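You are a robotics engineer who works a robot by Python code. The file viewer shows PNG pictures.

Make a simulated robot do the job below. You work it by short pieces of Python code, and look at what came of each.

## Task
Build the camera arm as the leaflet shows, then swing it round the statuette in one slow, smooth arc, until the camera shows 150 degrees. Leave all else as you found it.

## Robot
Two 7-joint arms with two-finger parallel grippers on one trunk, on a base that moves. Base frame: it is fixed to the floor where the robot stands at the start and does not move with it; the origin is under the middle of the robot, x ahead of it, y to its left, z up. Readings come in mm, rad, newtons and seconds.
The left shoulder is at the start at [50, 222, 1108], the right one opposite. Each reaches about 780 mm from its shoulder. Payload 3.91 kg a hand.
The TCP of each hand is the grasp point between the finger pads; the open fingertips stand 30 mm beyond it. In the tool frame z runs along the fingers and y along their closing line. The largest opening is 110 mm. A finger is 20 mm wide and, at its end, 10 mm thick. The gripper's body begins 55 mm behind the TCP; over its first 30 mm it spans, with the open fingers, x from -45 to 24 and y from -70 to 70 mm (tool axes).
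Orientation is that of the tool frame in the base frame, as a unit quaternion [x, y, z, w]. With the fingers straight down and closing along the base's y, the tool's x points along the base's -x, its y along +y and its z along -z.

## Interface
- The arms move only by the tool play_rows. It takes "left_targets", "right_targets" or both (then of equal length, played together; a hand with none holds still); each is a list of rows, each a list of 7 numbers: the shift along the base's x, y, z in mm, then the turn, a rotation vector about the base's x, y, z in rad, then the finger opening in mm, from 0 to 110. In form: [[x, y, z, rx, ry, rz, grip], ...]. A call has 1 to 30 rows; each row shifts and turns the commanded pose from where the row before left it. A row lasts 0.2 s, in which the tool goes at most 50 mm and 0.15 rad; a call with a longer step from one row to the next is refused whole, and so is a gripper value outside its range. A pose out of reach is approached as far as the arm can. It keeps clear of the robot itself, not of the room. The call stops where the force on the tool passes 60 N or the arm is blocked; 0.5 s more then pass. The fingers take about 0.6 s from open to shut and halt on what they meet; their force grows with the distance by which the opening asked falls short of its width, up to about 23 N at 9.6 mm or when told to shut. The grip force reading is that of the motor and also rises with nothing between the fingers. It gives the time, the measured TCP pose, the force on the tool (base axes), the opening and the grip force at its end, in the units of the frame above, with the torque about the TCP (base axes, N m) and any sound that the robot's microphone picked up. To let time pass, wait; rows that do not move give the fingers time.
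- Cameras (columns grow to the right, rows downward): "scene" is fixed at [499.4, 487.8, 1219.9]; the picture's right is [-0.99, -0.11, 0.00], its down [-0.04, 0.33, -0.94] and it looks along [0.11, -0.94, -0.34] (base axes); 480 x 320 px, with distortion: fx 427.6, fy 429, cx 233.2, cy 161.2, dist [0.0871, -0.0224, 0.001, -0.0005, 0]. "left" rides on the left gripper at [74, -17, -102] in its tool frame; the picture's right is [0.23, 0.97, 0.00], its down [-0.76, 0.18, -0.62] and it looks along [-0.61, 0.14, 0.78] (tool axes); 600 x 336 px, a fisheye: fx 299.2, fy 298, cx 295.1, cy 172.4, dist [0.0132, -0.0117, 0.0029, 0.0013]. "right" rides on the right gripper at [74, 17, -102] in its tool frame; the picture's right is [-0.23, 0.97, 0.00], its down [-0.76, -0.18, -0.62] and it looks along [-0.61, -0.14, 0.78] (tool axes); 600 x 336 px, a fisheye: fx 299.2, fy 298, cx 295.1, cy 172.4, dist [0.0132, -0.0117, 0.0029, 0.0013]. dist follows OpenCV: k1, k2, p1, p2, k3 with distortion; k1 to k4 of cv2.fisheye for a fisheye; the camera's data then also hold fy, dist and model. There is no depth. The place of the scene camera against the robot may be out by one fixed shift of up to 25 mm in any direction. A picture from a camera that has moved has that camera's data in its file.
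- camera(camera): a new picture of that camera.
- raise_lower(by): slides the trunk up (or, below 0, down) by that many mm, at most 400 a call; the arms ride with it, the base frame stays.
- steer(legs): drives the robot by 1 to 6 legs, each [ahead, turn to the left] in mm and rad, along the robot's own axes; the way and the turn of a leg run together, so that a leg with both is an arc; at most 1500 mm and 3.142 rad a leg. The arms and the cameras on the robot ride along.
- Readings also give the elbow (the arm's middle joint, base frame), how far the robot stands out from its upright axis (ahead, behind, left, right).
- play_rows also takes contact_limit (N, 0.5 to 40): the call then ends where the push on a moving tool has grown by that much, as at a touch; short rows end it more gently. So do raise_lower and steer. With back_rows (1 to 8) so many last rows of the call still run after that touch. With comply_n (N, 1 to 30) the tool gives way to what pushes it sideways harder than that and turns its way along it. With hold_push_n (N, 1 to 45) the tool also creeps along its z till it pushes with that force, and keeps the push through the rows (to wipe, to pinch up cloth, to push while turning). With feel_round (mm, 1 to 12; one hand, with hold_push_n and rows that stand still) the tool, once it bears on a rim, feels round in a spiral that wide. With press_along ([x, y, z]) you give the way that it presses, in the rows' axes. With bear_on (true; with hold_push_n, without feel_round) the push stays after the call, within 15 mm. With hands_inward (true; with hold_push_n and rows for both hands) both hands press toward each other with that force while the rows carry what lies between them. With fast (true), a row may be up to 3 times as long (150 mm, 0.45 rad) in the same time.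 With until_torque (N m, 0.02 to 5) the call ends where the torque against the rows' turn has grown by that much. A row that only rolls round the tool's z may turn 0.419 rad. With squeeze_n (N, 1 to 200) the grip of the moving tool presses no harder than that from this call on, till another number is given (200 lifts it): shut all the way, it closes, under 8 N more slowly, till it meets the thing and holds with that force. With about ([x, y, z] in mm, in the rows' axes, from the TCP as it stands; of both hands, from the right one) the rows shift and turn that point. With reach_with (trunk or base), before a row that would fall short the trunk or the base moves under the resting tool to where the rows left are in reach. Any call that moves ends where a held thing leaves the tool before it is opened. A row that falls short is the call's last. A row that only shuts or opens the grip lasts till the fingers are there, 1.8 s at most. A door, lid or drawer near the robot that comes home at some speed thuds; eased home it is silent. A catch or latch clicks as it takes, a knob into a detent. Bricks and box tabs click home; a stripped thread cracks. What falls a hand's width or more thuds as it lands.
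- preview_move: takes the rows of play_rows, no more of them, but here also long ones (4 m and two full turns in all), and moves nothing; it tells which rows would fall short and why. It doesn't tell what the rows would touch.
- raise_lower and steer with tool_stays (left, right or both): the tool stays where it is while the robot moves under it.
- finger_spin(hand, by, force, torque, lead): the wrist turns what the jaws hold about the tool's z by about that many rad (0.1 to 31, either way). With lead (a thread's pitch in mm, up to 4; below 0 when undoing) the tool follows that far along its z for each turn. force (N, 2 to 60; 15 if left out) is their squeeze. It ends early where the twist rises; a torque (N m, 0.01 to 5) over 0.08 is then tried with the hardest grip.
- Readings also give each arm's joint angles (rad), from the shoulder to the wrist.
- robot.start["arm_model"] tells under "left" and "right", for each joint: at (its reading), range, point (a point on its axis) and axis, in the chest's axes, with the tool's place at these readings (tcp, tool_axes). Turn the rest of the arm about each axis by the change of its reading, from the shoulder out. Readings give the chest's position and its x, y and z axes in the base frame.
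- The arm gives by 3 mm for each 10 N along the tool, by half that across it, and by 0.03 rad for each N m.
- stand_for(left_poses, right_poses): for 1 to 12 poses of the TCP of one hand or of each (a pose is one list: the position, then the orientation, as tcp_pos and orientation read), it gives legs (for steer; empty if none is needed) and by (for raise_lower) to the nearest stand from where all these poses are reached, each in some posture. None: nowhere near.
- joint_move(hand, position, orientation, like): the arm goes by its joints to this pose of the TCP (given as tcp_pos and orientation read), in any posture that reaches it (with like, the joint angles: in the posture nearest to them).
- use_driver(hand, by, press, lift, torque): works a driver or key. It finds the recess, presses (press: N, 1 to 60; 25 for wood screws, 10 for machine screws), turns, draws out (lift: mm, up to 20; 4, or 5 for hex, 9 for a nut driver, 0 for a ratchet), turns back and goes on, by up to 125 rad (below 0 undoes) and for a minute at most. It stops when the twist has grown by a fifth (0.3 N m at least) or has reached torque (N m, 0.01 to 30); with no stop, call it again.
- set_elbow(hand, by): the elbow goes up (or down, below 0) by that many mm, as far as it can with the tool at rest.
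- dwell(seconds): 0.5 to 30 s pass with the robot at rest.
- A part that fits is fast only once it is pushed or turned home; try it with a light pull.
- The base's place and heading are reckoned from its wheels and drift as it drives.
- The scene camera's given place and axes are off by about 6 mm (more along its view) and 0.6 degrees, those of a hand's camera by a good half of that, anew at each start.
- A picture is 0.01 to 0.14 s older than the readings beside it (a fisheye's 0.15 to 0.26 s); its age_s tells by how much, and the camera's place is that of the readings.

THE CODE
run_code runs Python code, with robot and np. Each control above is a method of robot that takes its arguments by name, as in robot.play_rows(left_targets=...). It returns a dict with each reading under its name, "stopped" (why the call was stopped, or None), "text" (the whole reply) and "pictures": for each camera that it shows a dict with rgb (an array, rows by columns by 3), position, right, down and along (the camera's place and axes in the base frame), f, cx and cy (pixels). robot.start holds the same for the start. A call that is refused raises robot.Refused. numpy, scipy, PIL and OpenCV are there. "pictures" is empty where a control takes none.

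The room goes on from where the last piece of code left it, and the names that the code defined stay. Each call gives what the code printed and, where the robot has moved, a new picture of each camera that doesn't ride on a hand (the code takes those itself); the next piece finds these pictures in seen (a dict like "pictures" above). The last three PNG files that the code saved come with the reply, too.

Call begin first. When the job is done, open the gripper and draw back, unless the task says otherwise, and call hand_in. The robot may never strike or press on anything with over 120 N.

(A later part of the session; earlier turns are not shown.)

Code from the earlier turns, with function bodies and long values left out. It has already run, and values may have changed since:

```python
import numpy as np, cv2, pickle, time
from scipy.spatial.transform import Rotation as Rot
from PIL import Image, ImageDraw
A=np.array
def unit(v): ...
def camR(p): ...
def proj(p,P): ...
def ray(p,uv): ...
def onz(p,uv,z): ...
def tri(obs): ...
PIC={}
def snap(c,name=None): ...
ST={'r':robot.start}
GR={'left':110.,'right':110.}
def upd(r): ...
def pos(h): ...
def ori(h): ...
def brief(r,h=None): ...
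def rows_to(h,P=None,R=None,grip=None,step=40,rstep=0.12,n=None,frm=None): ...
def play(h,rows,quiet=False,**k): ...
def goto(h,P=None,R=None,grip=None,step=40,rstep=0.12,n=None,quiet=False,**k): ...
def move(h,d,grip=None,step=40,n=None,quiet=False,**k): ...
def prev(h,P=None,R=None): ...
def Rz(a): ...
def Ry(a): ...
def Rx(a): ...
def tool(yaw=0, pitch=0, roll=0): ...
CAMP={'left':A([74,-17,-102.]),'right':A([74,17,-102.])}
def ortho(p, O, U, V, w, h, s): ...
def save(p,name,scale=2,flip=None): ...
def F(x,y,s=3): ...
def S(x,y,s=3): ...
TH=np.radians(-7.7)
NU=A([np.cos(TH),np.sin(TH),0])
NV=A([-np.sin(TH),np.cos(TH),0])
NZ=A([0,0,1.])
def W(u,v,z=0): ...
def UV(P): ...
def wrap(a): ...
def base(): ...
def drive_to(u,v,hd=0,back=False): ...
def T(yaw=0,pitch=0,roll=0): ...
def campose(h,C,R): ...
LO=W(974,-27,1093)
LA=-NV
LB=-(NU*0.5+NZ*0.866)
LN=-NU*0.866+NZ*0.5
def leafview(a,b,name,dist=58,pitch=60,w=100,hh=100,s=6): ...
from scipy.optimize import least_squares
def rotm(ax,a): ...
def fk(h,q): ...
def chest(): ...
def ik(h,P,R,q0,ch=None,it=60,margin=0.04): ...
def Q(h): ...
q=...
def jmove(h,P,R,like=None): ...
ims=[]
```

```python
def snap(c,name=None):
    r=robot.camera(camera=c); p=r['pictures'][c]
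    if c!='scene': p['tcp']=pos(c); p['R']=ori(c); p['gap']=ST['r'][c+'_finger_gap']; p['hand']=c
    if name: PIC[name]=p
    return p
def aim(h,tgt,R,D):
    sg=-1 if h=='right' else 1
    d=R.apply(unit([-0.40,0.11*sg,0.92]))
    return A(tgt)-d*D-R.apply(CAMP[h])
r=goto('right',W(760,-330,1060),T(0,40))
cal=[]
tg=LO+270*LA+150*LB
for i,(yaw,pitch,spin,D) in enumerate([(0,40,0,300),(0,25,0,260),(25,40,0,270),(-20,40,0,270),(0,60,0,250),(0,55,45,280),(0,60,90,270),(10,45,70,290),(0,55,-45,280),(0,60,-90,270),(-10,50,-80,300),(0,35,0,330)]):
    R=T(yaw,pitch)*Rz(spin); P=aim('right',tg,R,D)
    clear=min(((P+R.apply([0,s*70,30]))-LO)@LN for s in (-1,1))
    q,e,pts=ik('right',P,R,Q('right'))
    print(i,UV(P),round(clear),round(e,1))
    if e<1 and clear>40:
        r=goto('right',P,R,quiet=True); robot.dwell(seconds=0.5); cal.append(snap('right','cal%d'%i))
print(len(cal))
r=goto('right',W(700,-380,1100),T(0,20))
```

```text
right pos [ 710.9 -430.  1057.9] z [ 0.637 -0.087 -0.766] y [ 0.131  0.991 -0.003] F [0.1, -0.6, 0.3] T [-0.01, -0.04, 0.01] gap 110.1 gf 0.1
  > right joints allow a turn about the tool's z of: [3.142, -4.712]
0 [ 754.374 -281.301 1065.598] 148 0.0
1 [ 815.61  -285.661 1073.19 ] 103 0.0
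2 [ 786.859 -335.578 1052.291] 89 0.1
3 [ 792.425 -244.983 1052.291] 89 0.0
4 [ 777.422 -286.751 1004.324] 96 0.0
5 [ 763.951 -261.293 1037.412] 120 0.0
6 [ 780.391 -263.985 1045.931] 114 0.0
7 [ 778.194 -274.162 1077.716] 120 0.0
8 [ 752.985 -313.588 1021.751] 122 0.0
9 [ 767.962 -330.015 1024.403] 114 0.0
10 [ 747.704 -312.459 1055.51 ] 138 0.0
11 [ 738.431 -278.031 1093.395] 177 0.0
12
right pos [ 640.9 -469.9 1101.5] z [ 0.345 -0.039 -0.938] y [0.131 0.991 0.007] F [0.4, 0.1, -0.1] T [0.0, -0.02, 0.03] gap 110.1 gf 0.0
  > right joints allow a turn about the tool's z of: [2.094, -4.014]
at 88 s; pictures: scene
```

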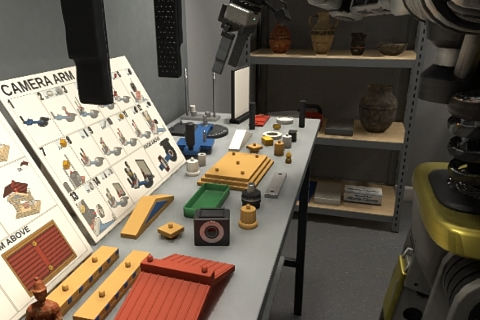

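```python
def freemask(h):
    m=np.full((336,600),255,np.uint8)
    polys=[[(0,0),(1800,0),(1800,230),(1520,285),(1300,275),(900,325),(300,440),(0,500)],
           [(190,380),(470,360),(600,620),(600,745),(520,745),(390,665),(240,455)],
           [(1285,240),(1530,240),(1385,490),(1300,595),(1240,605),(1195,505)]]
    for pl in polys:
        pts=A([F(x,y) for x,y in pl])
        if h=='left': pts[:,0]=2*295.1-pts[:,0]
        cv2.fillPoly(m,[np.round(pts).astype(np.int32)],0)
    m[:3]=0;m[:,:3]=0;m[:,-3:]=0
    return m
def leaf_tracks(cal,h,O,w=420,hh=297,s=2):
    mk=freemask(h); ims=[];ms=[]
    for p in cal:
        g=cv2.cvtColor(ortho(p,O,LA,LB,w,hh,s),cv2.COLOR_RGB2GRAY).astype(np.float32); ims.append(cv2.GaussianBlur(g,(0,0),1.2))
        ms.append(ortho(dict(p,rgb=mk),O,LA,LB,w,hh,s)>250)
    tracks=[]; used=[]; hw=18; sr=22
    for ri in [1,0,4,6,9]:
        if ri>=len(cal): continue
        mm=cv2.erode(ms[ri].astype(np.uint8),np.ones((2*hw+3,2*hw+3),np.uint8)); mm[:hw+sr+2]=0;mm[-hw-sr-2:]=0;mm[:,:hw+sr+2]=0;mm[:,-hw-sr-2:]=0
        for (x,y) in used: cv2.circle(mm,(x,y),22,0,-1)
        cs=cv2.goodFeaturesToTrack(ims[ri],80,0.06,22,mask=mm,blockSize=15)
        if cs is None: continue
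        for x,y in cs[:,0].astype(int):
            used.append((int(x),int(y))); t=ims[ri][y-hw:y+hw+1,x-hw:x+hw+1]; tr=[]
            for j,p in enumerate(cal):
                rr=cv2.matchTemplate(ims[j][y-hw-sr:y+hw+sr+1,x-hw-sr:x+hw+sr+1],t,cv2.TM_CCOEFF_NORMED)
                _,mx,_,(a,b)=cv2.minMaxLoc(rr)
                if mx<0.9 or min(a,b)<1 or max(a,b)>=2*sr: continue
                dx=0.5*(rr[b,a-1]-rr[b,a+1])/(rr[b,a-1]-2*rr[b,a]+rr[b,a+1]); dy=0.5*(rr[b-1,a]-rr[b+1,a])/(rr[b-1,a]-2*rr[b,a]+rr[b+1,a])
                X=x+a-sr+dx;Y=y+b-sr+dy
                if not ms[j][int(Y)-hw:int(Y)+hw+1,int(X)-hw:int(X)+hw+1].all(): continue
                tr.append((j,proj(p,O+LA*(X+.5)/s+LB*(Y+.5)/s)[0]))
            if len(tr)>=3: tracks.append((((x+.5)/s,(y+.5)/s),tr))
    return tracks
tracks=leaf_tracks(cal,'right',LO); print(len(tracks),[sum(any(j==k for j,_ in t[1]) for t in tracks) for k in range(len(cal))])
def corr(p,x):
    Rc=camR(p); R2=Rc@Rot.from_rotvec(x[3:6]/1000).as_matrix()
    q=dict(p,position=p['position']+Rc@x[:3],right=R2[:,0],down=R2[:,1],along=R2[:,2])
    if len(x)>6: q.update(f=p['f']*(1+x[6]/1000),fy=p['fy']*(1+x[6]/1000),cx=p['cx']+x[7],cy=p['cy']+x[8])
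    return q
from scipy.sparse import lil_matrix
def ba(cal,tracks,O,nx=6,sp=0.3,sr=1.0):
    n=len(tracks); m=len(cal)
    idx=[[ (i,uv) for i,t in enumerate(tracks) for j,uv in t[1] if j==k] for k in range(m)]
    I=[A([a for a,b in l],int) for l in idx]; U=[A([b for a,b in l]).reshape(-1,2) for l in idx]
    def res(z):
        x=z[:nx]; pl=z[nx:nx+3]; e=z[nx+3:nx+3+6*m].reshape(m,6); ab=z[nx+3+6*m:].reshape(n,2)
        P=O+ab[:,:1]*LA+ab[:,1:]*LB+(pl[0]+pl[1]*(ab[:,:1]-210)/100+pl[2]*(ab[:,1:]-150)/100)*LN
        out=[]
        for k,p in enumerate(cal):
            xx=x.copy(); xx[:6]+=e[k]
            if len(I[k]): out.append((proj(corr(p,xx),P[I[k]])-U[k]).ravel()/0.2)
        out.append((e/A([sp]*3+[sr]*3)).ravel())
        return np.concatenate(out)
    z0=np.r_[np.zeros(nx+3+6*m),A([t[0] for t in tracks]).ravel()]
    s=least_squares(res,z0,loss='soft_l1',f_scale=2,max_nfev=25)
    r=s.fun[:-6*m]*0.2; C=np.linalg.pinv(s.jac.T@s.jac)
    print('x',s.x[:nx],'sd',np.sqrt(np.diag(C))[:nx],'plane',s.x[nx:nx+3],'rms px',r.std()); print(s.x[nx+3:nx+3+6*m].reshape(m,6).std(0))
    return s.x[:nx]
t0=time.time()
XR=ba(cal,tracks,LO); x9=ba(cal,tracks,LO,9); print(time.time()-t0)
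```

```text
197 [158, 128, 130, 132, 141, 113, 110, 113, 118, 109, 125, 159]
x [ 1.254 -1.052  7.525  2.382 -1.287  0.833] sd [0.239 0.521 1.689 0.51  0.983 1.391] plane [-6.582 -0.055  0.072] rms px 0.16180096298816377
[0.67  0.43  0.637 0.583 0.627 0.818]
x [ 1.397 -1.561  7.199  0.007 -0.262 -0.099  4.471  0.232  0.822] sd [0.249 0.508 1.622 1.304 1.557 1.344 1.484 0.435 0.436] plane [-8.007 -0.019 -0.007] rms px 0.16003972163016553
[0.504 0.351 0.579 0.576 0.577 0.904]
81.4829261302948
at 88 s; pictures: none, as the robot has not moved
```

```python
def grip(h,g,n=1,quiet=True,**k): return play(h,[[0,0,0,0,0,0,float(g)]]*n,quiet=quiet,**k)
r=goto('right',W(780,-470,1150),T(0,70))
for g in [110,70,30,0]:
    grip('right',g,2); robot.dwell(seconds=0.5); p=snap('right','g%d'%g); print(p['gap'])
grip('right',110)
def tool_cam(h):
    p=robot.start['pictures'][h]; sg=1 if h=='right' else -1
    ps=[q for q in PIC.values() if q.get('hand')==h]
    Rs=Rot.from_matrix([q['R'].inv().as_matrix()@camR(q) for q in ps]); Rm=Rs.mean().as_matrix()
    cs=A([q['R'].inv().apply(q['position']-q['tcp']) for q in ps])
    print(cs.mean(0),cs.std(0),Rm.T,(Rs*Rs.mean().inv()).as_rotvec().std(0))
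    return cs.mean(0),Rm
cR,RR=tool_cam('right')
def intool(p,x):
    return corr(dict(p,position=A([74,17,-102.]),right=RR[:,0],down=RR[:,1],along=RR[:,2]),x)
def crop(p,c,w,h,s,lines=(),pts=(),gamma=1.0,grid=0):
    # crop round pixel c (raw coordinates), shown flipped; returns PIL image
    x0=int(round(c[0]-w/2)); y0=int(round(c[1]-h/2))
    M=A([[-1/s,0,x0+w-0.5-0.5/s],[0,-1/s,y0+h-0.5-0.5/s]])
    a=cv2.warpAffine(p['rgb'],M,(w*s,h*s),flags=cv2.INTER_CUBIC|cv2.WARP_INVERSE_MAP)
    if gamma!=1: a=(255*(a/255.)**gamma).astype(np.uint8)
    im=Image.fromarray(a); d=ImageDraw.Draw(im)
    def to(uv): return [(float((M[0,2]-u)*s),float((M[1,2]-v)*s)) for u,v in uv]
    for L in lines:
        col=(0,255,0)
        if isinstance(L,tuple): L,col=L
        d.line(to(proj(p,L)),fill=col,width=1)
    for P in pts:
        (x,y),=to(proj(p,P)); d.line([x-5,y,x+5,y],fill=(255,0,255)); d.line([x,y-5,x,y+5],fill=(255,0,255))
    im.M=M
    return im
def unc(im,x,y): return im.M@A([x,y,1.])
def boxl(x0,x1,y0,y1,z0,z1):
    return [A([[x0,y0,z],[x1,y0,z],[x1,y1,z],[x0,y1,z],[x0,y0,z]]) for z in (z0,z1)]+[np.linspace([x,y,z0],[x,y,z1],5) for x in (x0,x1) for y in (y0,y1)]
def sheet(ims,name,cols=None):
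    cols=cols or len(ims); w=max(i.width for i in ims); h=max(i.height for i in ims); rows=-(-len(ims)//cols)
    S_=Image.new('RGB',(w*cols,h*rows))
    for k,i in enumerate(ims): S_.paste(i,(k%cols*w,k//cols*h))
    S_.save(name)
ims=[]
for g in [110,70,30,0]:
    p=intool(PIC['g%d'%g],XR); gg=p['gap']/2
    for s in (1,-1):
        ims.append(crop(p,proj(p,[0,s*(gg+4),24])[0],56,56,7,lines=boxl(-10,10,s*gg,s*(gg+10),0,30),gamma=0.5))
sheet(ims,'a.png',4)
```

```text
right pos [ 711.9 -570.2 1151.8] z [ 0.93  -0.134 -0.342] y [ 0.141  0.99  -0.006] F [-0.4, 0.9, -0.2] T [-0.02, -0.03, 0.0] gap 110.1 gf 0.0
  > right joints allow a turn about the tool's z of: [1.92, -4.189]
110.1
69.9
30.0
0.0
[  73.102   16.519 -101.889] [0.908 0.725 0.929] [[-0.227  0.974 -0.   ]
 [-0.761 -0.178 -0.623]
 [-0.607 -0.142  0.782]] [0.002 0.002 0.002]
at 97 s; pictures: scene, a.png
```

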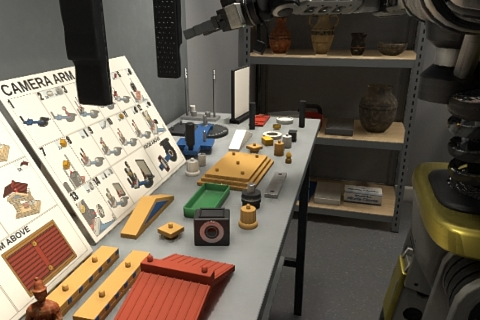

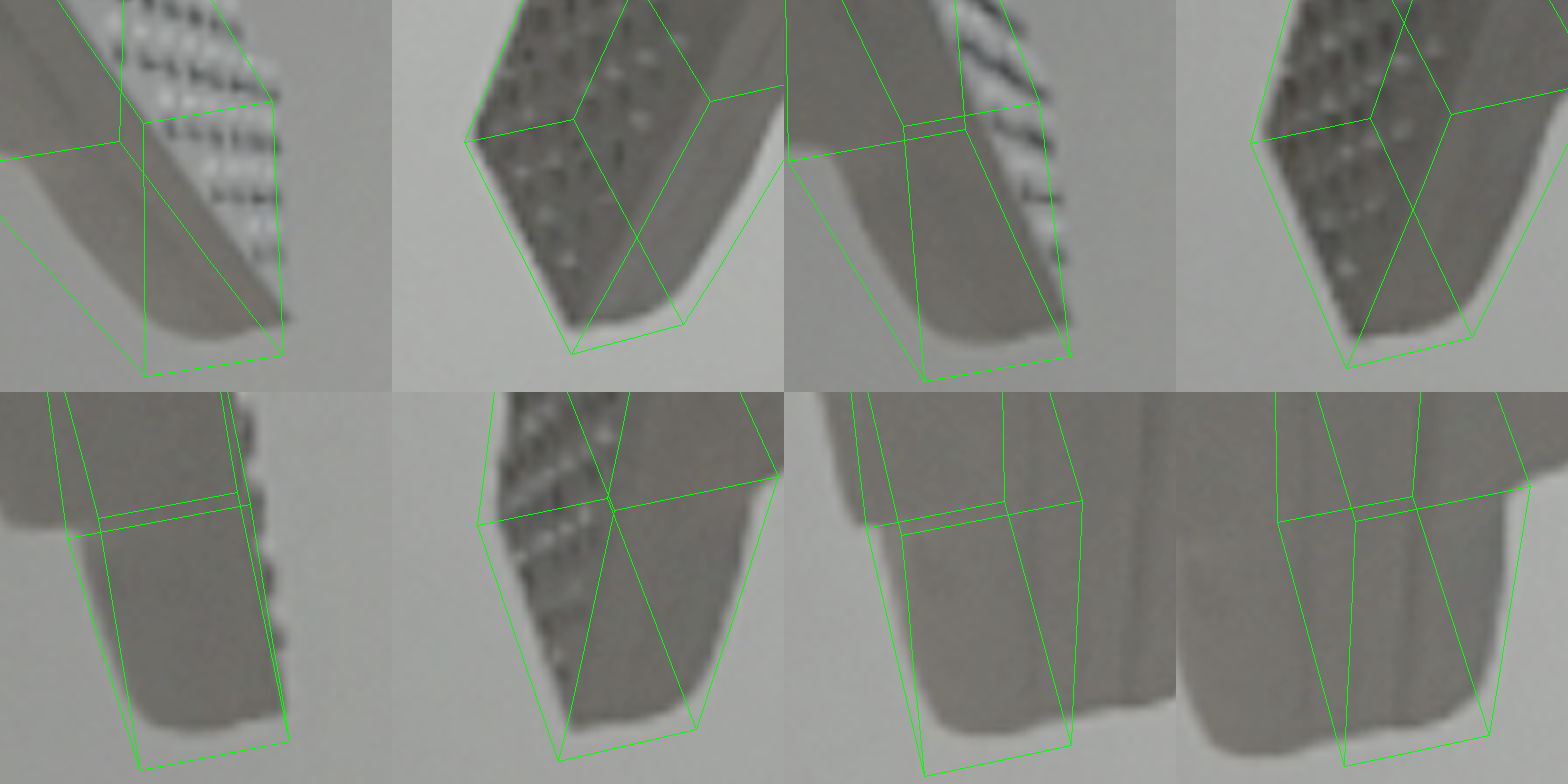

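```python
ob=[(0,(294,321),1,55.05),(1,(180,327),1,-55.05),(1,(80,135),-1,-55.05),(2,(286,323),1,34.95),(3,(176,340),1,-34.95),(3,(89,135),-1,-34.95),(4,(287,321),1,15),(5,(178,340),1,-15),(5,(105,125),-1,-15),(6,(288,324),1,0)]
FO=[(unc(ims[k],*xy),sx,y) for k,xy,sx,y in ob]
def fres(z,rot=XR[3:6]):
    p=intool(PIC['g110'],np.r_[z[:3],rot])
    return np.concatenate([proj(p,[sx*z[3],y+np.sign(y)*z[4],30])[0]-uv for uv,sx,y in FO])
s=least_squares(fres,[0,0,0,10,0]);print(s.x,s.fun.std(),np.sqrt(np.diag(np.linalg.inv(s.jac.T@s.jac)))*s.fun.std())
print(RR@s.x[:3],RR@XR[:3])
```

```text
[ 1.775 -1.929  4.557  9.261  0.918] 0.2716384244457468 [0.046 0.078 0.431 0.062 0.112]
[-1.701  1.426  4.765] [-4.052  0.343  6.539]
at 97 s; pictures: none, as the robot has not moved
```

```python
def ba2(cal,tracks,O,extra,ne,e0,sp=0.6,sr=1.4):
    nx=6; n=len(tracks); m=len(cal)
    idx=[[ (i,uv) for i,t in enumerate(tracks) for j,uv in t[1] if j==k] for k in range(m)]
    I=[A([a for a,b in l],int) for l in idx]; U=[A([b for a,b in l]).reshape(-1,2) for l in idx]
    g=nx+3+ne
    def res(z):
        x=z[:nx]; pl=z[nx:nx+3]; e=z[g:g+6*m].reshape(m,6); ab=z[g+6*m:].reshape(n,2)
        P=O+ab[:,:1]*LA+ab[:,1:]*LB+(pl[0]+pl[1]*(ab[:,:1]-210)/100+pl[2]*(ab[:,1:]-150)/100)*LN
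        out=[(proj(corr(p,x+e[k]),P[I[k]])-U[k]).ravel()/0.3 for k,p in enumerate(cal)]
        out.append((e/A([sp]*3+[sr]*3)).ravel()); out.append(extra(x,z[nx+3:g]))
        return np.concatenate(out)
    z=np.r_[np.zeros(nx+3),e0,np.zeros(6*m),A([t[0] for t in tracks]).ravel()]
    own=np.concatenate([np.repeat(i,2) for i in I])
    for it in range(4):
        r0=res(z); J=np.zeros((len(r0),len(z)))
        for k in range(g+6*m):
            zz=z.copy(); zz[k]+=1e-3; J[:,k]=(res(zz)-r0)/1e-3
        for c in (0,1):
            zz=z.copy(); zz[g+6*m+c::2]+=1e-3; d=(res(zz)-r0)/1e-3
            J[np.arange(len(own)),g+6*m+2*own+c]=d[:len(own)]
        w=np.ones(len(r0))
        if it>0: w[:len(own)]=1/np.sqrt(1+(r0[:len(own)]/1.5)**2)
        Jw=J*w[:,None]; H=Jw.T@Jw+1e-6*np.eye(len(z)); z=z-np.linalg.solve(H,Jw.T@(r0*w))
    C=np.linalg.inv(H); r0=res(z)
    print('x',z[:nx],'sd',np.sqrt(np.diag(C))[:nx],'plane',z[nx:nx+3],'extra',z[nx+3:g],'rms',r0[:len(own)].std()*0.3, z[g:g+6*m].reshape(m,6).std(0))
    return z[:nx]
def extraR(x,e):
    p=intool(PIC['g110'],x)
    return np.r_[np.concatenate([proj(p,[sx*e[0]+e[3],y+np.sign(y)*e[1]+e[4],e[2]])[0]-uv for uv,sx,y in FO])/0.35,(e[2]-29.7)/0.6,e[3]/0.3,e[4]/0.3,x/A([3,3,5,5,5,5])]
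XR=ba2(cal,tracks,LO,extraR,5,[9.3,0.9,30,0,0]); print(RR@XR[:3])
XC={'right':XR,'left':np.zeros(6)}
_snap=snap
def snap(c,name=None):
    p=robot.camera(camera=c)['pictures'][c]
    if c!='scene':
        Rt=camR(p)@RC[c].T; p['R']=Rot.from_matrix(Rt); p['tcp']=p['position']-Rt@CAMP[c]
        p['gap']=ST['r'][c+'_finger_gap']; p['hand']=c; p['raw']={k:p[k] for k in ('position','right','down','along')}
        p=corr(p,XC[c])
    if name: PIC[name]=p
    return p
RLm=RR*A([[1],[-1],[1]])*A([-1,1,1]); RC={'right':RR,'left':RLm}; print(RLm.T)
```

```text
x [ 1.392 -1.519  4.059  2.34   1.035 -2.338] sd [0.246 0.355 0.705 0.69  0.991 1.163] plane [-9.908 -0.11   0.084] extra [ 9.342  0.913 29.406 -0.089 -0.127] rms 0.1636302123659313 [0.408 0.38  0.449 0.465 0.482 0.648]
[-1.624  1.051  4.121]
[[ 0.227  0.974  0.   ]
 [-0.761  0.178 -0.623]
 [-0.607  0.142  0.782]]
at 97 s; pictures: none, as the robot has not moved
```

```python
r=goto('right',W(660,-400,1130),T(0,0))
r=goto('left',W(540,130,1150),T(0,0))
def bprint(r):
    b=base(); print('base uv',UV([b[0],b[1],0])[:2],'hd',round(np.degrees(b[2]-TH),2),r['stopped'],'stands',r['stands out'])
r=upd(robot.steer(legs=[[-30,0],[0,np.pi/2]])); bprint(r); brief(r)
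p=snap('right','t1'); save(p,'a.png',2)
r=goto('left',None,T(90,55)); p=snap('left','t2'); save(p,'b.png',2)
r=goto('left',None,T(90,0))
```

```text
right pos [ 601.4 -485.3 1132. ] z [-0.004  0.002 -1.   ] y [0.136 0.991 0.002] F [1.2, 1.3, 0.4] T [0.01, 0.04, 0.0] gap 109.8 gf 0.0
  > right joints allow a turn about the tool's z of: [2.094, -3.84]
left pos [ 552.1   57.9 1148.6] z [ 0.     0.004 -1.   ] y [0.128 0.992 0.004] F [0.3, -0.5, -0.6] T [-0.02, 0.01, 0.0] gap 109.9 gf 0.0
  > left joints allow a turn about the tool's z of: [1.047, -4.887]
base uv [ 241.505 -123.354] hd 90.95 None stands [440.0, 293.0, 567.0, 544.0]
left pos [  -1.8  141.4 1148.1] z [-0.003 -0.003 -1.   ] y [-0.995  0.105  0.003] F [-0.6, -0.5, -0.5] T [0.01, 0.01, 0.03] gap 109.9 gf 0.0
right pos [ 539.3  203.5 1130.7] z [ 0.  0. -1.] y [-0.994  0.113  0.   ] F [0.1, 0.0, 0.4] T [-0.02, 0.04, -0.01] gap 109.8 gf 0.1
left pos [  -1.3  141.4 1148.4] z [ 0.013  0.132 -0.991] y [-0.994  0.106  0.001] F [0.3, 0.0, 0.7] T [0.05, 0.03, -0.02] gap 109.9 gf 0.0
  > left hand out of reach, approached as far as the arm can: row 2 (row 2: joint 4 at its end (1 is at the shoulder); short by 1.0 mm and 0.07 rad)
  > left joints allow a turn about the tool's z of: [1.047, -4.887]
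left pos [  -1.6  142.3 1148.9] z [ 0.006 -0.    -1.   ] y [-0.991  0.137 -0.006] F [0.4, 0.2, -0.1] T [0.01, -0.02, -0.02] gap 109.9 gf 0.1
  > left joints allow a turn about the tool's z of: [1.047, -5.061]
at 107 s; pictures: scene, a.png, b.png
```

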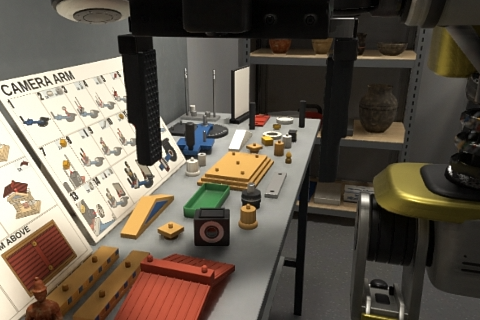

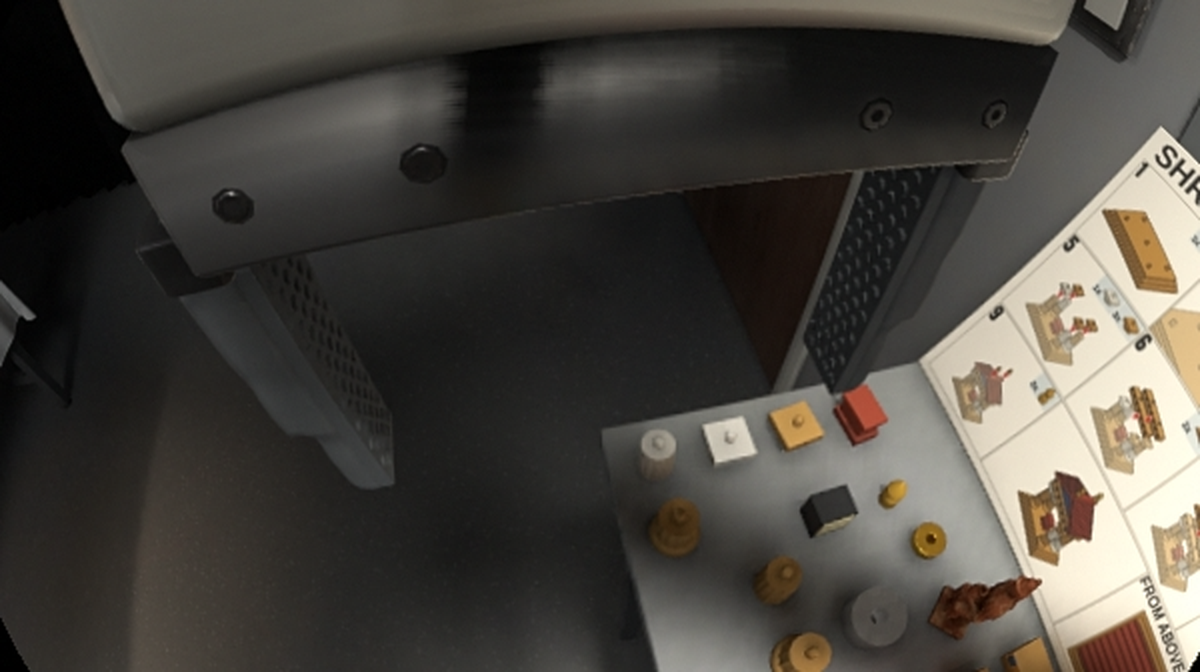

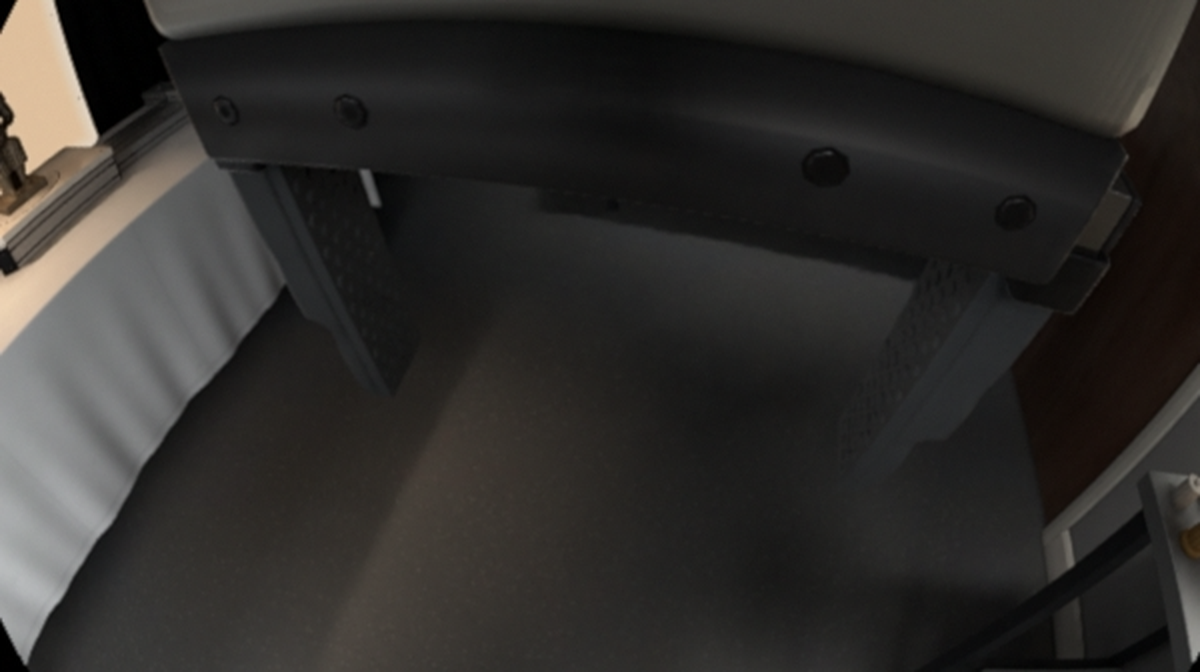

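```python
def look(tgt,R,D,name,h='right',**k):
    P=aim(h,tgt,R,D); r=goto(h,P,R,quiet=True,**k)
    if 'out of reach' in r['text']: brief(r,h)
    robot.dwell(seconds=0.5)
    return snap(h,name)
def state(h='right'):
    r=ST['r']; print('uvz',UV(pos(h)),'q',Q(h),'elbow',UV(r[h+'_elbow']),'chest z',r['chest position'][2])
r=upd(robot.steer(legs=[[0,-0.017],[90,0]])); bprint(r)
c=W(700,240,840)
a=look(c,T(0,0),330,'L0'); state()
b=look(c,T(70,0),330,'L1'); state()
d=look(c,T(30,25),330,'L2'); state()
def topview(p,u0,u1,v0,v1,z,s=3,tick=20):
    a=ortho(p,W(u1,v1,z),-NV,-NU,v1-v0,u1-u0,s); im=Image.fromarray(a); d=ImageDraw.Draw(im)
    for v in range(int(np.ceil(v0/tick)*tick),int(v1)+1,tick):
        x=(v1-v)*s; d.line([x,0,x,8],fill=(255,0,0)); d.text((x+2,8),str(v),fill=(255,0,0))
    for u in range(int(np.ceil(u0/tick)*tick),int(u1)+1,tick):
        y=(u1-u)*s; d.line([0,y,8,y],fill=(255,0,0)); d.text((10,y-5),str(u),fill=(255,0,0))
    return im
sheet([crop(p,proj(p,c)[0],230,200,3) for p in (a,b,d)],'a.png')
```

```text
base uv [239.903 -35.375] hd 89.98 None stands [441.0, 293.0, 567.0, 544.0]
uvz [ 643.806  257.483 1038.8  ] q [ 1.182  1.728 -1.25   2.197  1.581 -1.485  2.054] elbow [ 758.383   -7.051 1251.7  ] chest z 1237.8
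uvz [ 664.825  193.825 1039.2  ] q [ 1.258  1.99  -1.391  2.327  1.592 -1.407  0.698] elbow [ 745.468  -80.948 1273.9  ] chest z 1241.9
right pos [ 654.1  106.7 1025.7] z [ 0.118  0.082 -0.99 ] y [-0.752  0.659 -0.035] F [0.0, 0.0, 1.1] T [0.01, 0.0, 0.01] gap 109.8 gf 0.1
  > right hand out of reach, approached as far as the arm can: row 3 (row 3: joint 4 at its end (1 is at the shoulder); short by 10.0 mm and 0.07 rad)
  > right joints allow a turn about the tool's z of: [1.745, -4.189]
uvz [ 633.906  193.378 1025.7  ] q [ 1.22   1.974 -1.435  2.51   1.353 -1.326  1.173] elbow [ 745.596  -75.178 1278.1  ] chest z 1241.9
at 117 s; pictures: scene
```

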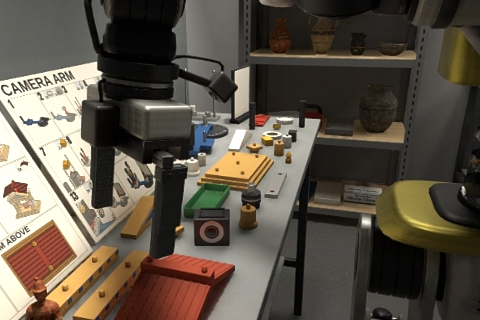

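View /workdir/runs/start0/a.png

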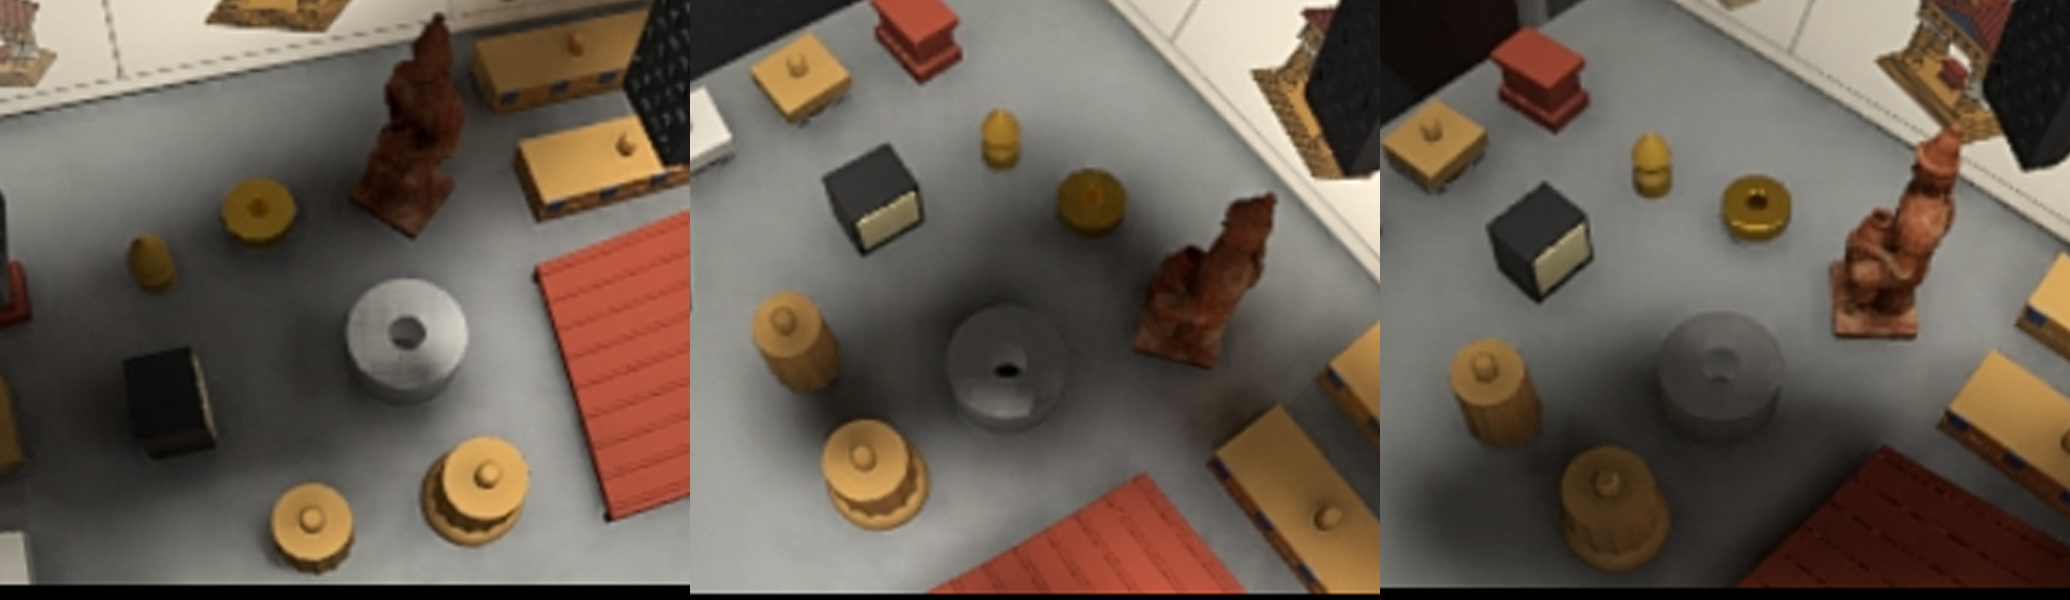

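```python
from scipy.ndimage import map_coordinates, gaussian_filter
_crop=crop
def crop(p,c,w,h,s,**k):
    im=_crop(p,c,w,h,s,**k); im.p=p; return im
SH={}
def sheet(ims,name='a.png',cols=None):
    cols=cols or len(ims); w=max(i.width for i in ims); h=max(i.height for i in ims); rows=-(-len(ims)//cols)
    S_=Image.new('RGB',(w*cols,h*rows))
    for k,i in enumerate(ims): S_.paste(i,(k%cols*w,k//cols*h))
    S_.save(name); SH[name]=(ims,w,h,cols)
def ck(x,y,name='a.png'):
    ims,w,h,cols=SH[name]; im=ims[int(y//h)*cols+int(x//w)]
    return im.p,unc(im,x%w,y%h)
def T3(*xy,name='a.png',label=''):
    X,e=tri([ck(x,y,name) for x,y in xy]); print(label,UV(X),'err',np.abs(A(e)).max()); return UV(X)
def Z3(x,y,z,name='a.png'): return UV(onz(*ck(x,y,name),z))
def WW(P): P=A(P,float); return P[...,:1]*NU+P[...,1:2]*NV+P[...,2:3]*NZ
def circ(u,v,z,r,a0=0,a1=2*np.pi,n=48):
    t=np.linspace(a0,a1,n); return WW(np.stack([u+r*np.cos(t),v+r*np.sin(t),z+0*t],1))
def seg(a,b,n=12,m=0.0): a=A(a,float);b=A(b,float); return WW(np.linspace(a+(b-a)*m,b+(a-b)*m,n))
def cyl(p,u,v,r,z0,z1,top=True,bot=True,sil=True):
    c=UV(p['position']); d=c[:2]-[u,v]; a=np.arctan2(d[1],d[0]); L=np.linalg.norm(d); out=[]
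    if top: out.append(circ(u,v,z1,r))
    b=np.arccos(min(r/L,0.999))
    if bot: out.append(circ(u,v,z0,r,a-b,a+b,24))
    if sil:
        for s in (-1,1): q=[u+r*np.cos(a+s*b),v+r*np.sin(a+s*b)]; out.append(seg(q+[z0],q+[z1],12,0.08))
    return out
def corners(u,v,yaw,l,w):
    c,s=np.cos(np.radians(yaw)),np.sin(np.radians(yaw))
    return [[u+c*a*l/2-s*b*w/2,v+s*a*l/2+c*b*w/2] for a,b in [(1,1),(-1,1),(-1,-1),(1,-1)]]
def box(p,u,v,yaw,l,w,z0,z1,top=True,bot=True,vert=True,m=0.08):
    C=corners(u,v,yaw,l,w); c=UV(p['position']); out=[]; vis=[]
    for i in range(4):
        a,b=A(C[i]),A(C[(i+1)%4]); n=(a+b)/2-[u,v]; vis.append((c[:2]-a)@n>0)
        if top: out.append(seg(C[i]+[z1],C[(i+1)%4]+[z1],16,m))
        if bot and vis[i]: out.append(seg(C[i]+[z0],C[(i+1)%4]+[z0],16,m))
    if vert:
        for i in range(4):
            if vis[i] or vis[i-1]: out.append(seg(C[i]+[z0],C[i]+[z1],8,m))
    return out
FM=freemask('right')
def gripmask(p):
    m=np.full((336,600),255,np.uint8)
    cv2.fillPoly(m,[np.round(A([F(x,y) for x,y in [(0,0),(1800,0),(1800,230),(1520,285),(1300,275),(900,325),(300,440),(0,500)]])).astype(np.int32)],0)
    q=intool(PIC['g110'],XR); g=p['gap']/2
    for s in (1,-1):
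        P=[[x,s*y,z] for x in (-11,11) for y,z in [(g-.5,31),(g+11,31),(g+14,0),(g+16,-55),(g-.5,-55)]]
        cv2.fillConvexPoly(m,cv2.convexHull(np.round(proj(q,P)).astype(np.int32)),0)
    m[:2]=0;m[:,:2]=0;m[:,-2:]=0
    return m
def efit(model,x0,ps,free=None,srs=(4,2.5,1.5,1.2),sd=None,show=None,cw=70,sc=5,gamma=0.8,label='',mask=True,thr=2.0):
    x=A(x0,float); free=list(range(len(x))) if free is None else list(free); xi=x.copy()
    G=[gaussian_filter(np.sqrt(p['rgb'].astype(float)/255)*255,(0.5,0.5,0)) for p in ps]
    MK=[gripmask(p) if (mask and p.get('hand')=='right') else np.full(p['rgb'].shape[:2],255) for p in ps]
    for sr in srs:
        data=[]
        for p,g,mk in zip(ps,G,MK):
            Ls=model(p,x); uv=[proj(p,L) for L in Ls]; tn=np.vstack([np.gradient(a,axis=0) for a in uv]); uv=np.vstack(uv)
            dl=np.linalg.norm(tn,axis=1); nn=np.stack([-tn[:,1],tn[:,0]],1)/(dl[:,None]+1e-9)
            t=np.arange(-sr-.5,sr+.51,0.125); S_=uv[:,None]+t[None,:,None]*nn[:,None]
            I=np.stack([map_coordinates(g[...,c],[S_[...,1],S_[...,0]],order=3,mode='nearest') for c in range(3)],-1)
            gr=np.linalg.norm(I[:,8:]-I[:,:-8],axis=2); tt=t[4:-4]
            k=(gr*np.exp(-0.5*(tt/sr/1.0)**2)).argmax(1)
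            for it in range(4):
                ii=np.arange(len(k)); kp=np.minimum(k+1,len(tt)-1); km=np.maximum(k-1,0)
                k=np.where(gr[ii,kp]>gr[ii,k],kp,np.where(gr[ii,km]>gr[ii,k],km,k))
            gm=gr[np.arange(len(k)),k]
            ok=(k>0)&(k<len(tt)-1)&(gm>thr)&(map_coordinates(mk,[uv[:,1],uv[:,0]],order=0)>0)
            w=ok*np.sqrt(np.minimum(gm,25)/25*np.minimum(dl,1.5)/1.5)
            data.append((uv+tt[k][:,None]*nn,nn,w))
        def res(y):
            xx=x.copy(); xx[free]=y; out=[]
            for p,(q,nn,w) in zip(ps,data):
                P=np.vstack(model(p,xx))
                if len(P)!=len(q): out.append(np.zeros(len(q))); continue
                out.append(((proj(p,P)-q)*nn).sum(1)*w)
            out.append((xx-xi)[free]*(0.02 if sd is None else 0.5/A(sd,float)[free]))
            return np.concatenate(out)
        s=least_squares(res,x[free],loss='cauchy',f_scale=max(0.35,sr/5),diff_step=None,x_scale=1.0,max_nfev=20); x[free]=s.x
    print(label,np.round(x,2),'med',round(float(np.median(np.abs(s.fun[s.fun!=0]))),2))
    if show is not None:
        for p in ps:
            Ls=model(p,x); uv=proj(p,np.vstack(Ls)); c=(uv.min(0)+uv.max(0))/2
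            show.append(crop(p,c,cw,cw,sc,lines=Ls,gamma=gamma))
    return x
Ls=[PIC['L%d'%i] for i in range(3)]
SH['a.png']=([crop(p,proj(p,c)[0],230,200,3) for p in Ls],690,600,3)
dr=T3((407,332),(1008,362),(1721,366),label='drum')
nu=T3((258,207),(1091,197),(1757,200),label='nut')
T3((437,14),(1273,195),(1956,124),label='statue top')
T3((413,237),(1215,367),(1917,337),label='statue corner')
T3((351,201),(1136,351),(1834,337),label='statue corner')
T3((203,399),(857,222),(1534,262),label='lamp corner')
T3((190,349),(916,190),(1587,230),label='lamp corner')
T3((124,362),(889,143),(1545,182),label='lamp corner')
T3((137,415),(823,177),(1487,224),label='lamp corner')
T3((216,447),(865,256),(1538,302),label='lamp bottom')
```

```text
drum [679.211 222.056 843.597] err 1.0
nut [744.18  262.906 837.971] err 1.1
statue top [753.113 197.381 922.532] err 1.1
statue corner [761.947 191.602 775.294] err 8.1
statue corner [744.542 216.317 796.01 ] err 11.3
lamp corner [662.222 293.872 853.766] err 5.2
lamp corner [687.124 296.731 845.668] err 2.6
lamp corner [686.922 319.569 850.808] err 0.6
lamp corner [659.351 315.539 858.033] err 5.2
lamp bottom [659.078 295.664 823.296] err 0.4
at 117 s; pictures: none, as the robot has not moved
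```

```python
def mdrum(p,x): return cyl(p,x[0],x[1],x[2],x[3],x[4])+[circ(x[0],x[1],x[4],x[5],n=24)]
def hover(u,v,z,R,name,g=None,h='right',**k):
    r=goto(h,W(u,v,z),R,grip=g,quiet=True,**k)
    if 'out of reach' in r['text']: brief(r,h)
    robot.dwell(seconds=0.5); return snap(h,name)
r=goto('right',W(660,230,1020),T(0,0),quiet=True)
r=upd(robot.steer(legs=[[-80,0]])); bprint(r)
a=hover(679,222,960,T(0,0),'d0'); state()
b=hover(700,262,985,T(-70,0),'d1'); state()
d=hover(660,200,980,T(70,0),'d2'); state()
sh=[]; xd=efit(mdrum,[679,222,20,823,844,6],[a,b,d],srs=(6,4,2.5,1.5),show=sh,cw=110,sc=4,label='drum'); sheet(sh)
topview(a,590,790,130,340,835,3).save('b.png')
```

```text
base uv [ 243.875 -114.759] hd 90.21 None stands [332.0, 293.0, 567.0, 575.0]
uvz [678.632 220.818 960.   ] q [ 1.094  1.573 -1.382  1.927  1.47  -1.304  1.941] elbow [ 760.199  -45.857 1230.3  ] chest z 1233.0
uvz [700.959 261.678 985.3  ] q [ 1.445  1.475 -1.653  1.726  1.541 -1.372  3.032] elbow [ 759.281  -13.69  1233.8  ] chest z 1240.9
uvz [659.896 200.424 978.4  ] q [ 1.29   1.627 -1.56   2.049  1.461 -1.321  0.784] elbow [ 760.971  -59.779 1241.   ] chest z 1241.0
drum [679.21 223.15  21.19 841.11 841.1    6.18] med 0.15
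at 134 s; pictures: scene, a.png, b.png
```

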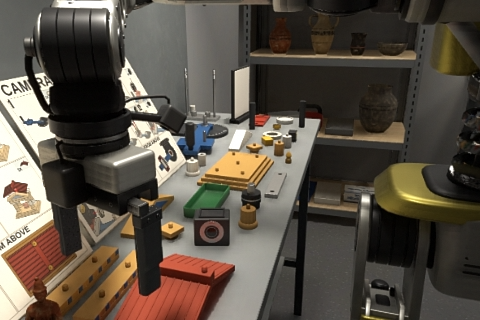

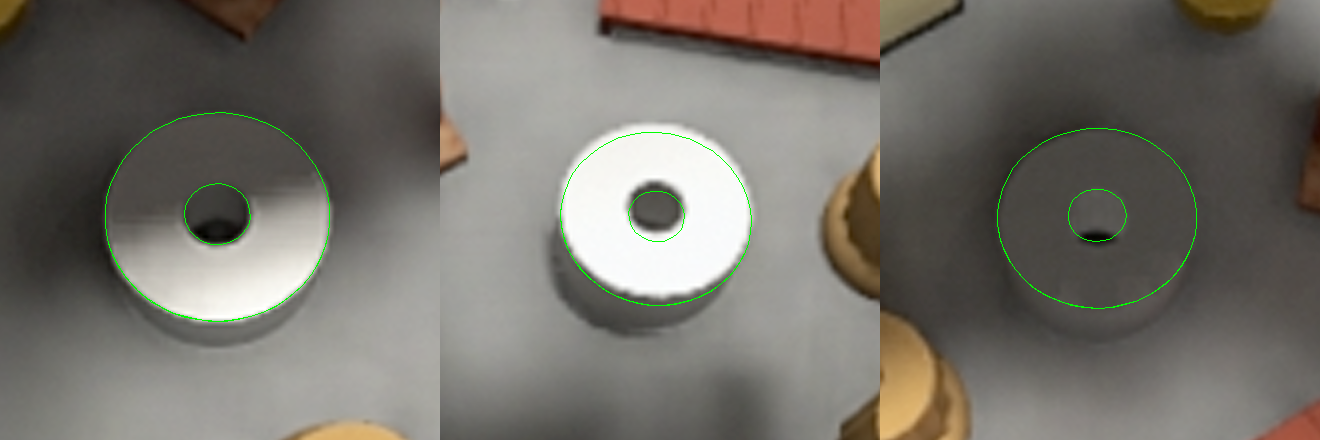

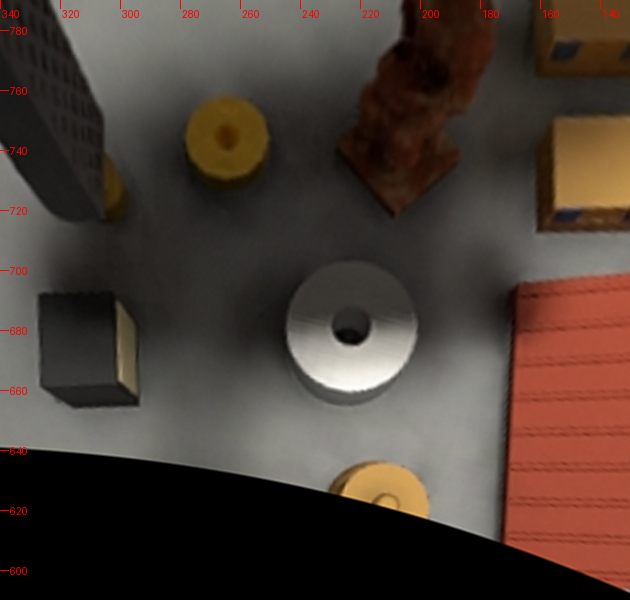

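```python
sh=[]; xd=efit(mdrum,[677.5,223,20.5,823,846,6],[a,b,d],srs=(3,2.5,1.5,1.2),sd=[5,5,2,1,5,2],show=sh,cw=80,sc=5,label='drum',gamma=0.6); sheet(sh)
for p in (a,b,d): efit(mdrum,xd,[p],free=[0,1],srs=(2,1.5,1.2))
```

```text
drum [679.46 223.16  21.16 817.81 840.43   6.23] med 0.19
 [679.5  223.25  21.16 817.81 840.43   6.23] med 0.14
 [679.55 220.49  21.16 817.81 840.43   6.23] med 0.21
 [679.39 223.02  21.16 817.81 840.43   6.23] med 0.15
at 134 s; pictures: a.png
```

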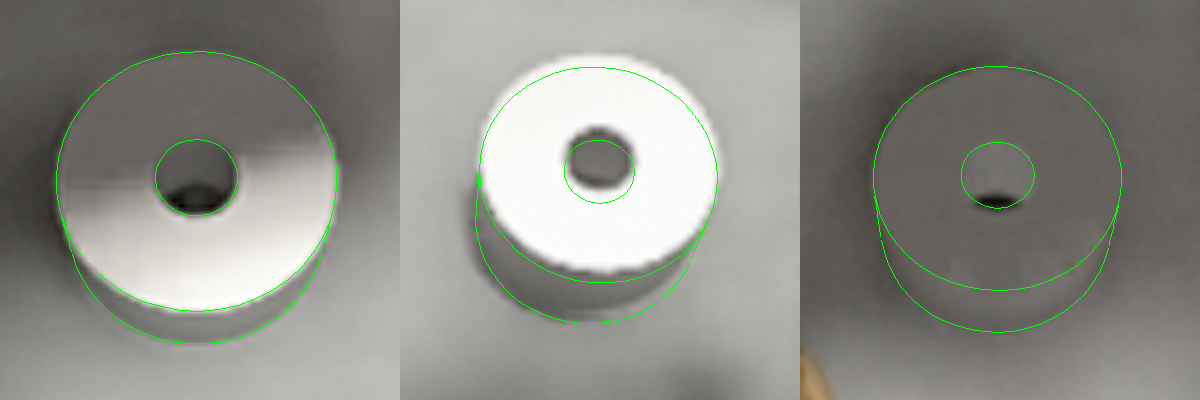

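```python
r=goto('right',W(675,269,960),T(0,0),grip=0,quiet=True)
r=goto('right',W(675,269,868),T(0,0),quiet=True,step=25)
def touch(h,d,dist,lim=3,st=2.0,quiet=False,**k):
    n=int(np.ceil(dist/st)); d=unit(d)*dist/n
    r=play(h,[list(map(float,d))+[0,0,0,GR[h]]]*n,quiet=True,contact_limit=lim,**k) 
    if not r['stopped'] and not quiet: brief(r,h)
    print('  uvz',UV(pos(h))); return r
r=touch('right',-NZ,26,3,1.5)
r=upd(robot.dwell(seconds=0.5)); brief(r,'right')
r=move('right',[0,0,60],quiet=True)
```

```text
right pos [705.8 175.1 850. ] z [-0.002  0.002 -1.   ] y [0.136 0.991 0.002] F [0.4, -0.9, 0.1] T [-0.03, 0.0, 0.0] gap 0.1 gf 17.6
STOPPED: stopped in row 16 (right hand): the force on the tool changed by as much as was asked; the commanded pose now lies on the row's line, as far along as the tool got
  > right joints allow a turn about the tool's z of: [1.047, -4.887]
  > stopped in row 16 (right hand): the force on the tool changed by as much as was asked; the commanded pose now lies on the row's line, as far along as the tool got
  uvz [675.975 268.089 850.   ]
right pos [705.1 176.8 849.4] z [-0.002  0.002 -1.   ] y [0.136 0.991 0.002] F [0.1, 0.4, 1.2] T [-0.03, 0.02, -0.02] gap 0.1 gf 18.6
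at 143 s; pictures: scene
```

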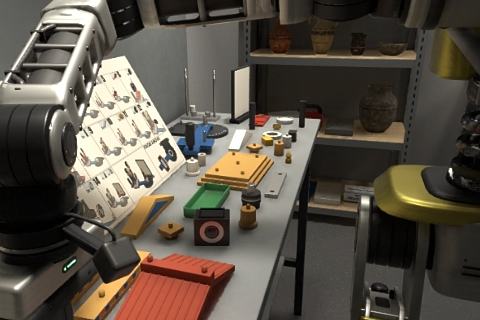

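```python
ZT=820.
def rel(h,d,g=None,step=25,n=None,quiet=True,rv=(0,0,0),**k):
    d=A(d,float); rv=A(rv,float); n=n or int(max(1,np.ceil(np.linalg.norm(d)/step),np.ceil(np.linalg.norm(rv)/0.12)))
    return play(h,[list(map(float,np.r_[d/n,rv/n]))+[GR[h] if g is None else float(g)]]*n,quiet=quiet,**k)
def settle(t=0.5): return upd(robot.dwell(seconds=t))
a=hover(679,223,905,T(0,0),'d3',g=58)
sh=[]; xd=efit(mdrum,[679,223,21.1,820,842,6.2],[a],free=[0,1,2,5],srs=(5,3,1.5,1.2),show=sh,cw=100,sc=4,gamma=0.6)
d=W(xd[0],xd[1],854)-a['tcp']; print(d)
rel('right',[d[0],d[1],-10]); r=rel('right',[0,0,d[2]+10],step=5,contact_limit=5,quiet=False)
r=grip('right',0,4,quiet=False)
b=snap('right','d4'); sh.append(crop(b,proj(b,b['tcp'])[0]+[0,-25],130,130,3,lines=mdrum(b,xd),gamma=0.6)); sheet(sh)
```

```text
[679.68 222.71  20.95 820.   842.     6.38] med 0.17
[ -1.617  -0.918 -50.637]
right pos [701.8 131.5 854.9] z [-0.008 -0.001 -1.   ] y [ 0.134  0.991 -0.003] F [-0.1, -0.2, 0.1] T [-0.01, 0.02, 0.0] gap 57.6 gf 0.2
  > right joints allow a turn about the tool's z of: [1.047, -4.887]
right pos [701.8 131.5 854.7] z [-0.008  0.001 -1.   ] y [ 0.134  0.991 -0.001] F [-0.5, -0.6, 0.0] T [0.0, 0.0, 0.0] gap 40.3 gf 22.6
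  > right joints allow a turn about the tool's z of: [1.047, -4.887]
at 148 s; pictures: scene, a.png
```

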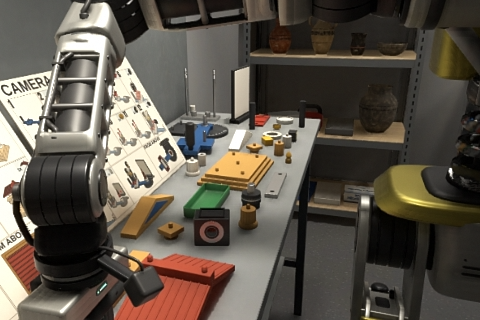

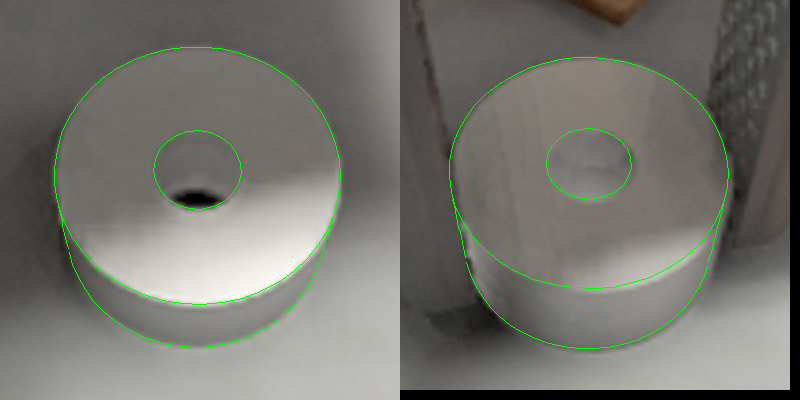

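```python
HELD={}
def sethold(p,ref,yaw=0):
    # ref: uvz of the part's reference point as seen in picture p; part upright with this yaw
    HELD['t']=p['R'].inv().apply(W(*ref)-p['tcp']); HELD['R']=p['R'].inv()*Rz(yaw-7.7); print('held at',HELD['t'],'tilt',(HELD['R']*Rz(0)).as_matrix()[:,2])
xd=efit(mdrum,xd,[b],free=[0,1],srs=(2,1.5,1.2),mask=False); sethold(b,(xd[0],xd[1],820))
rel('right',[0,0,30],step=10); r=goto('right',W(660,200,1090),T(0,0),quiet=True)
r=upd(robot.steer(legs=[[-570,0]])); bprint(r)
r=upd(robot.steer(legs=[[0,-np.pi/4]])); bprint(r); state(); brief(r,'right')
a=hover(760,-620,1090,T(0,0),'R0'); save(a,'a.png',3)
```

```text
[679.1  222.11  20.95 820.   842.     6.38] med 0.26
held at [-1.193 -0.416 34.902] tilt [ 0.007 -0.003 -1.   ]
base uv [ 239.356 -690.354] hd 90.95 None stands [369.0, 293.0, 568.0, 580.0]
base uv [ 240.497 -689.09 ] hd 45.92 None stands [370.0, 293.0, 568.0, 580.0]
uvz [ 759.873 -759.94  1088.1  ] q [ 1.314  1.656 -1.176  2.073  1.655 -1.689  2.   ] elbow [  642.831 -1019.765  1244.2  ] chest z 1236.5
right pos [ 651.2 -854.9 1088.1] z [-0.002 -0.008 -1.   ] y [ 0.787  0.616 -0.006] F [0.8, 0.1, -1.3] T [0.01, -0.02, -0.01] gap 40.3 gf 22.5
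at 159 s; pictures: scene, a.png
```

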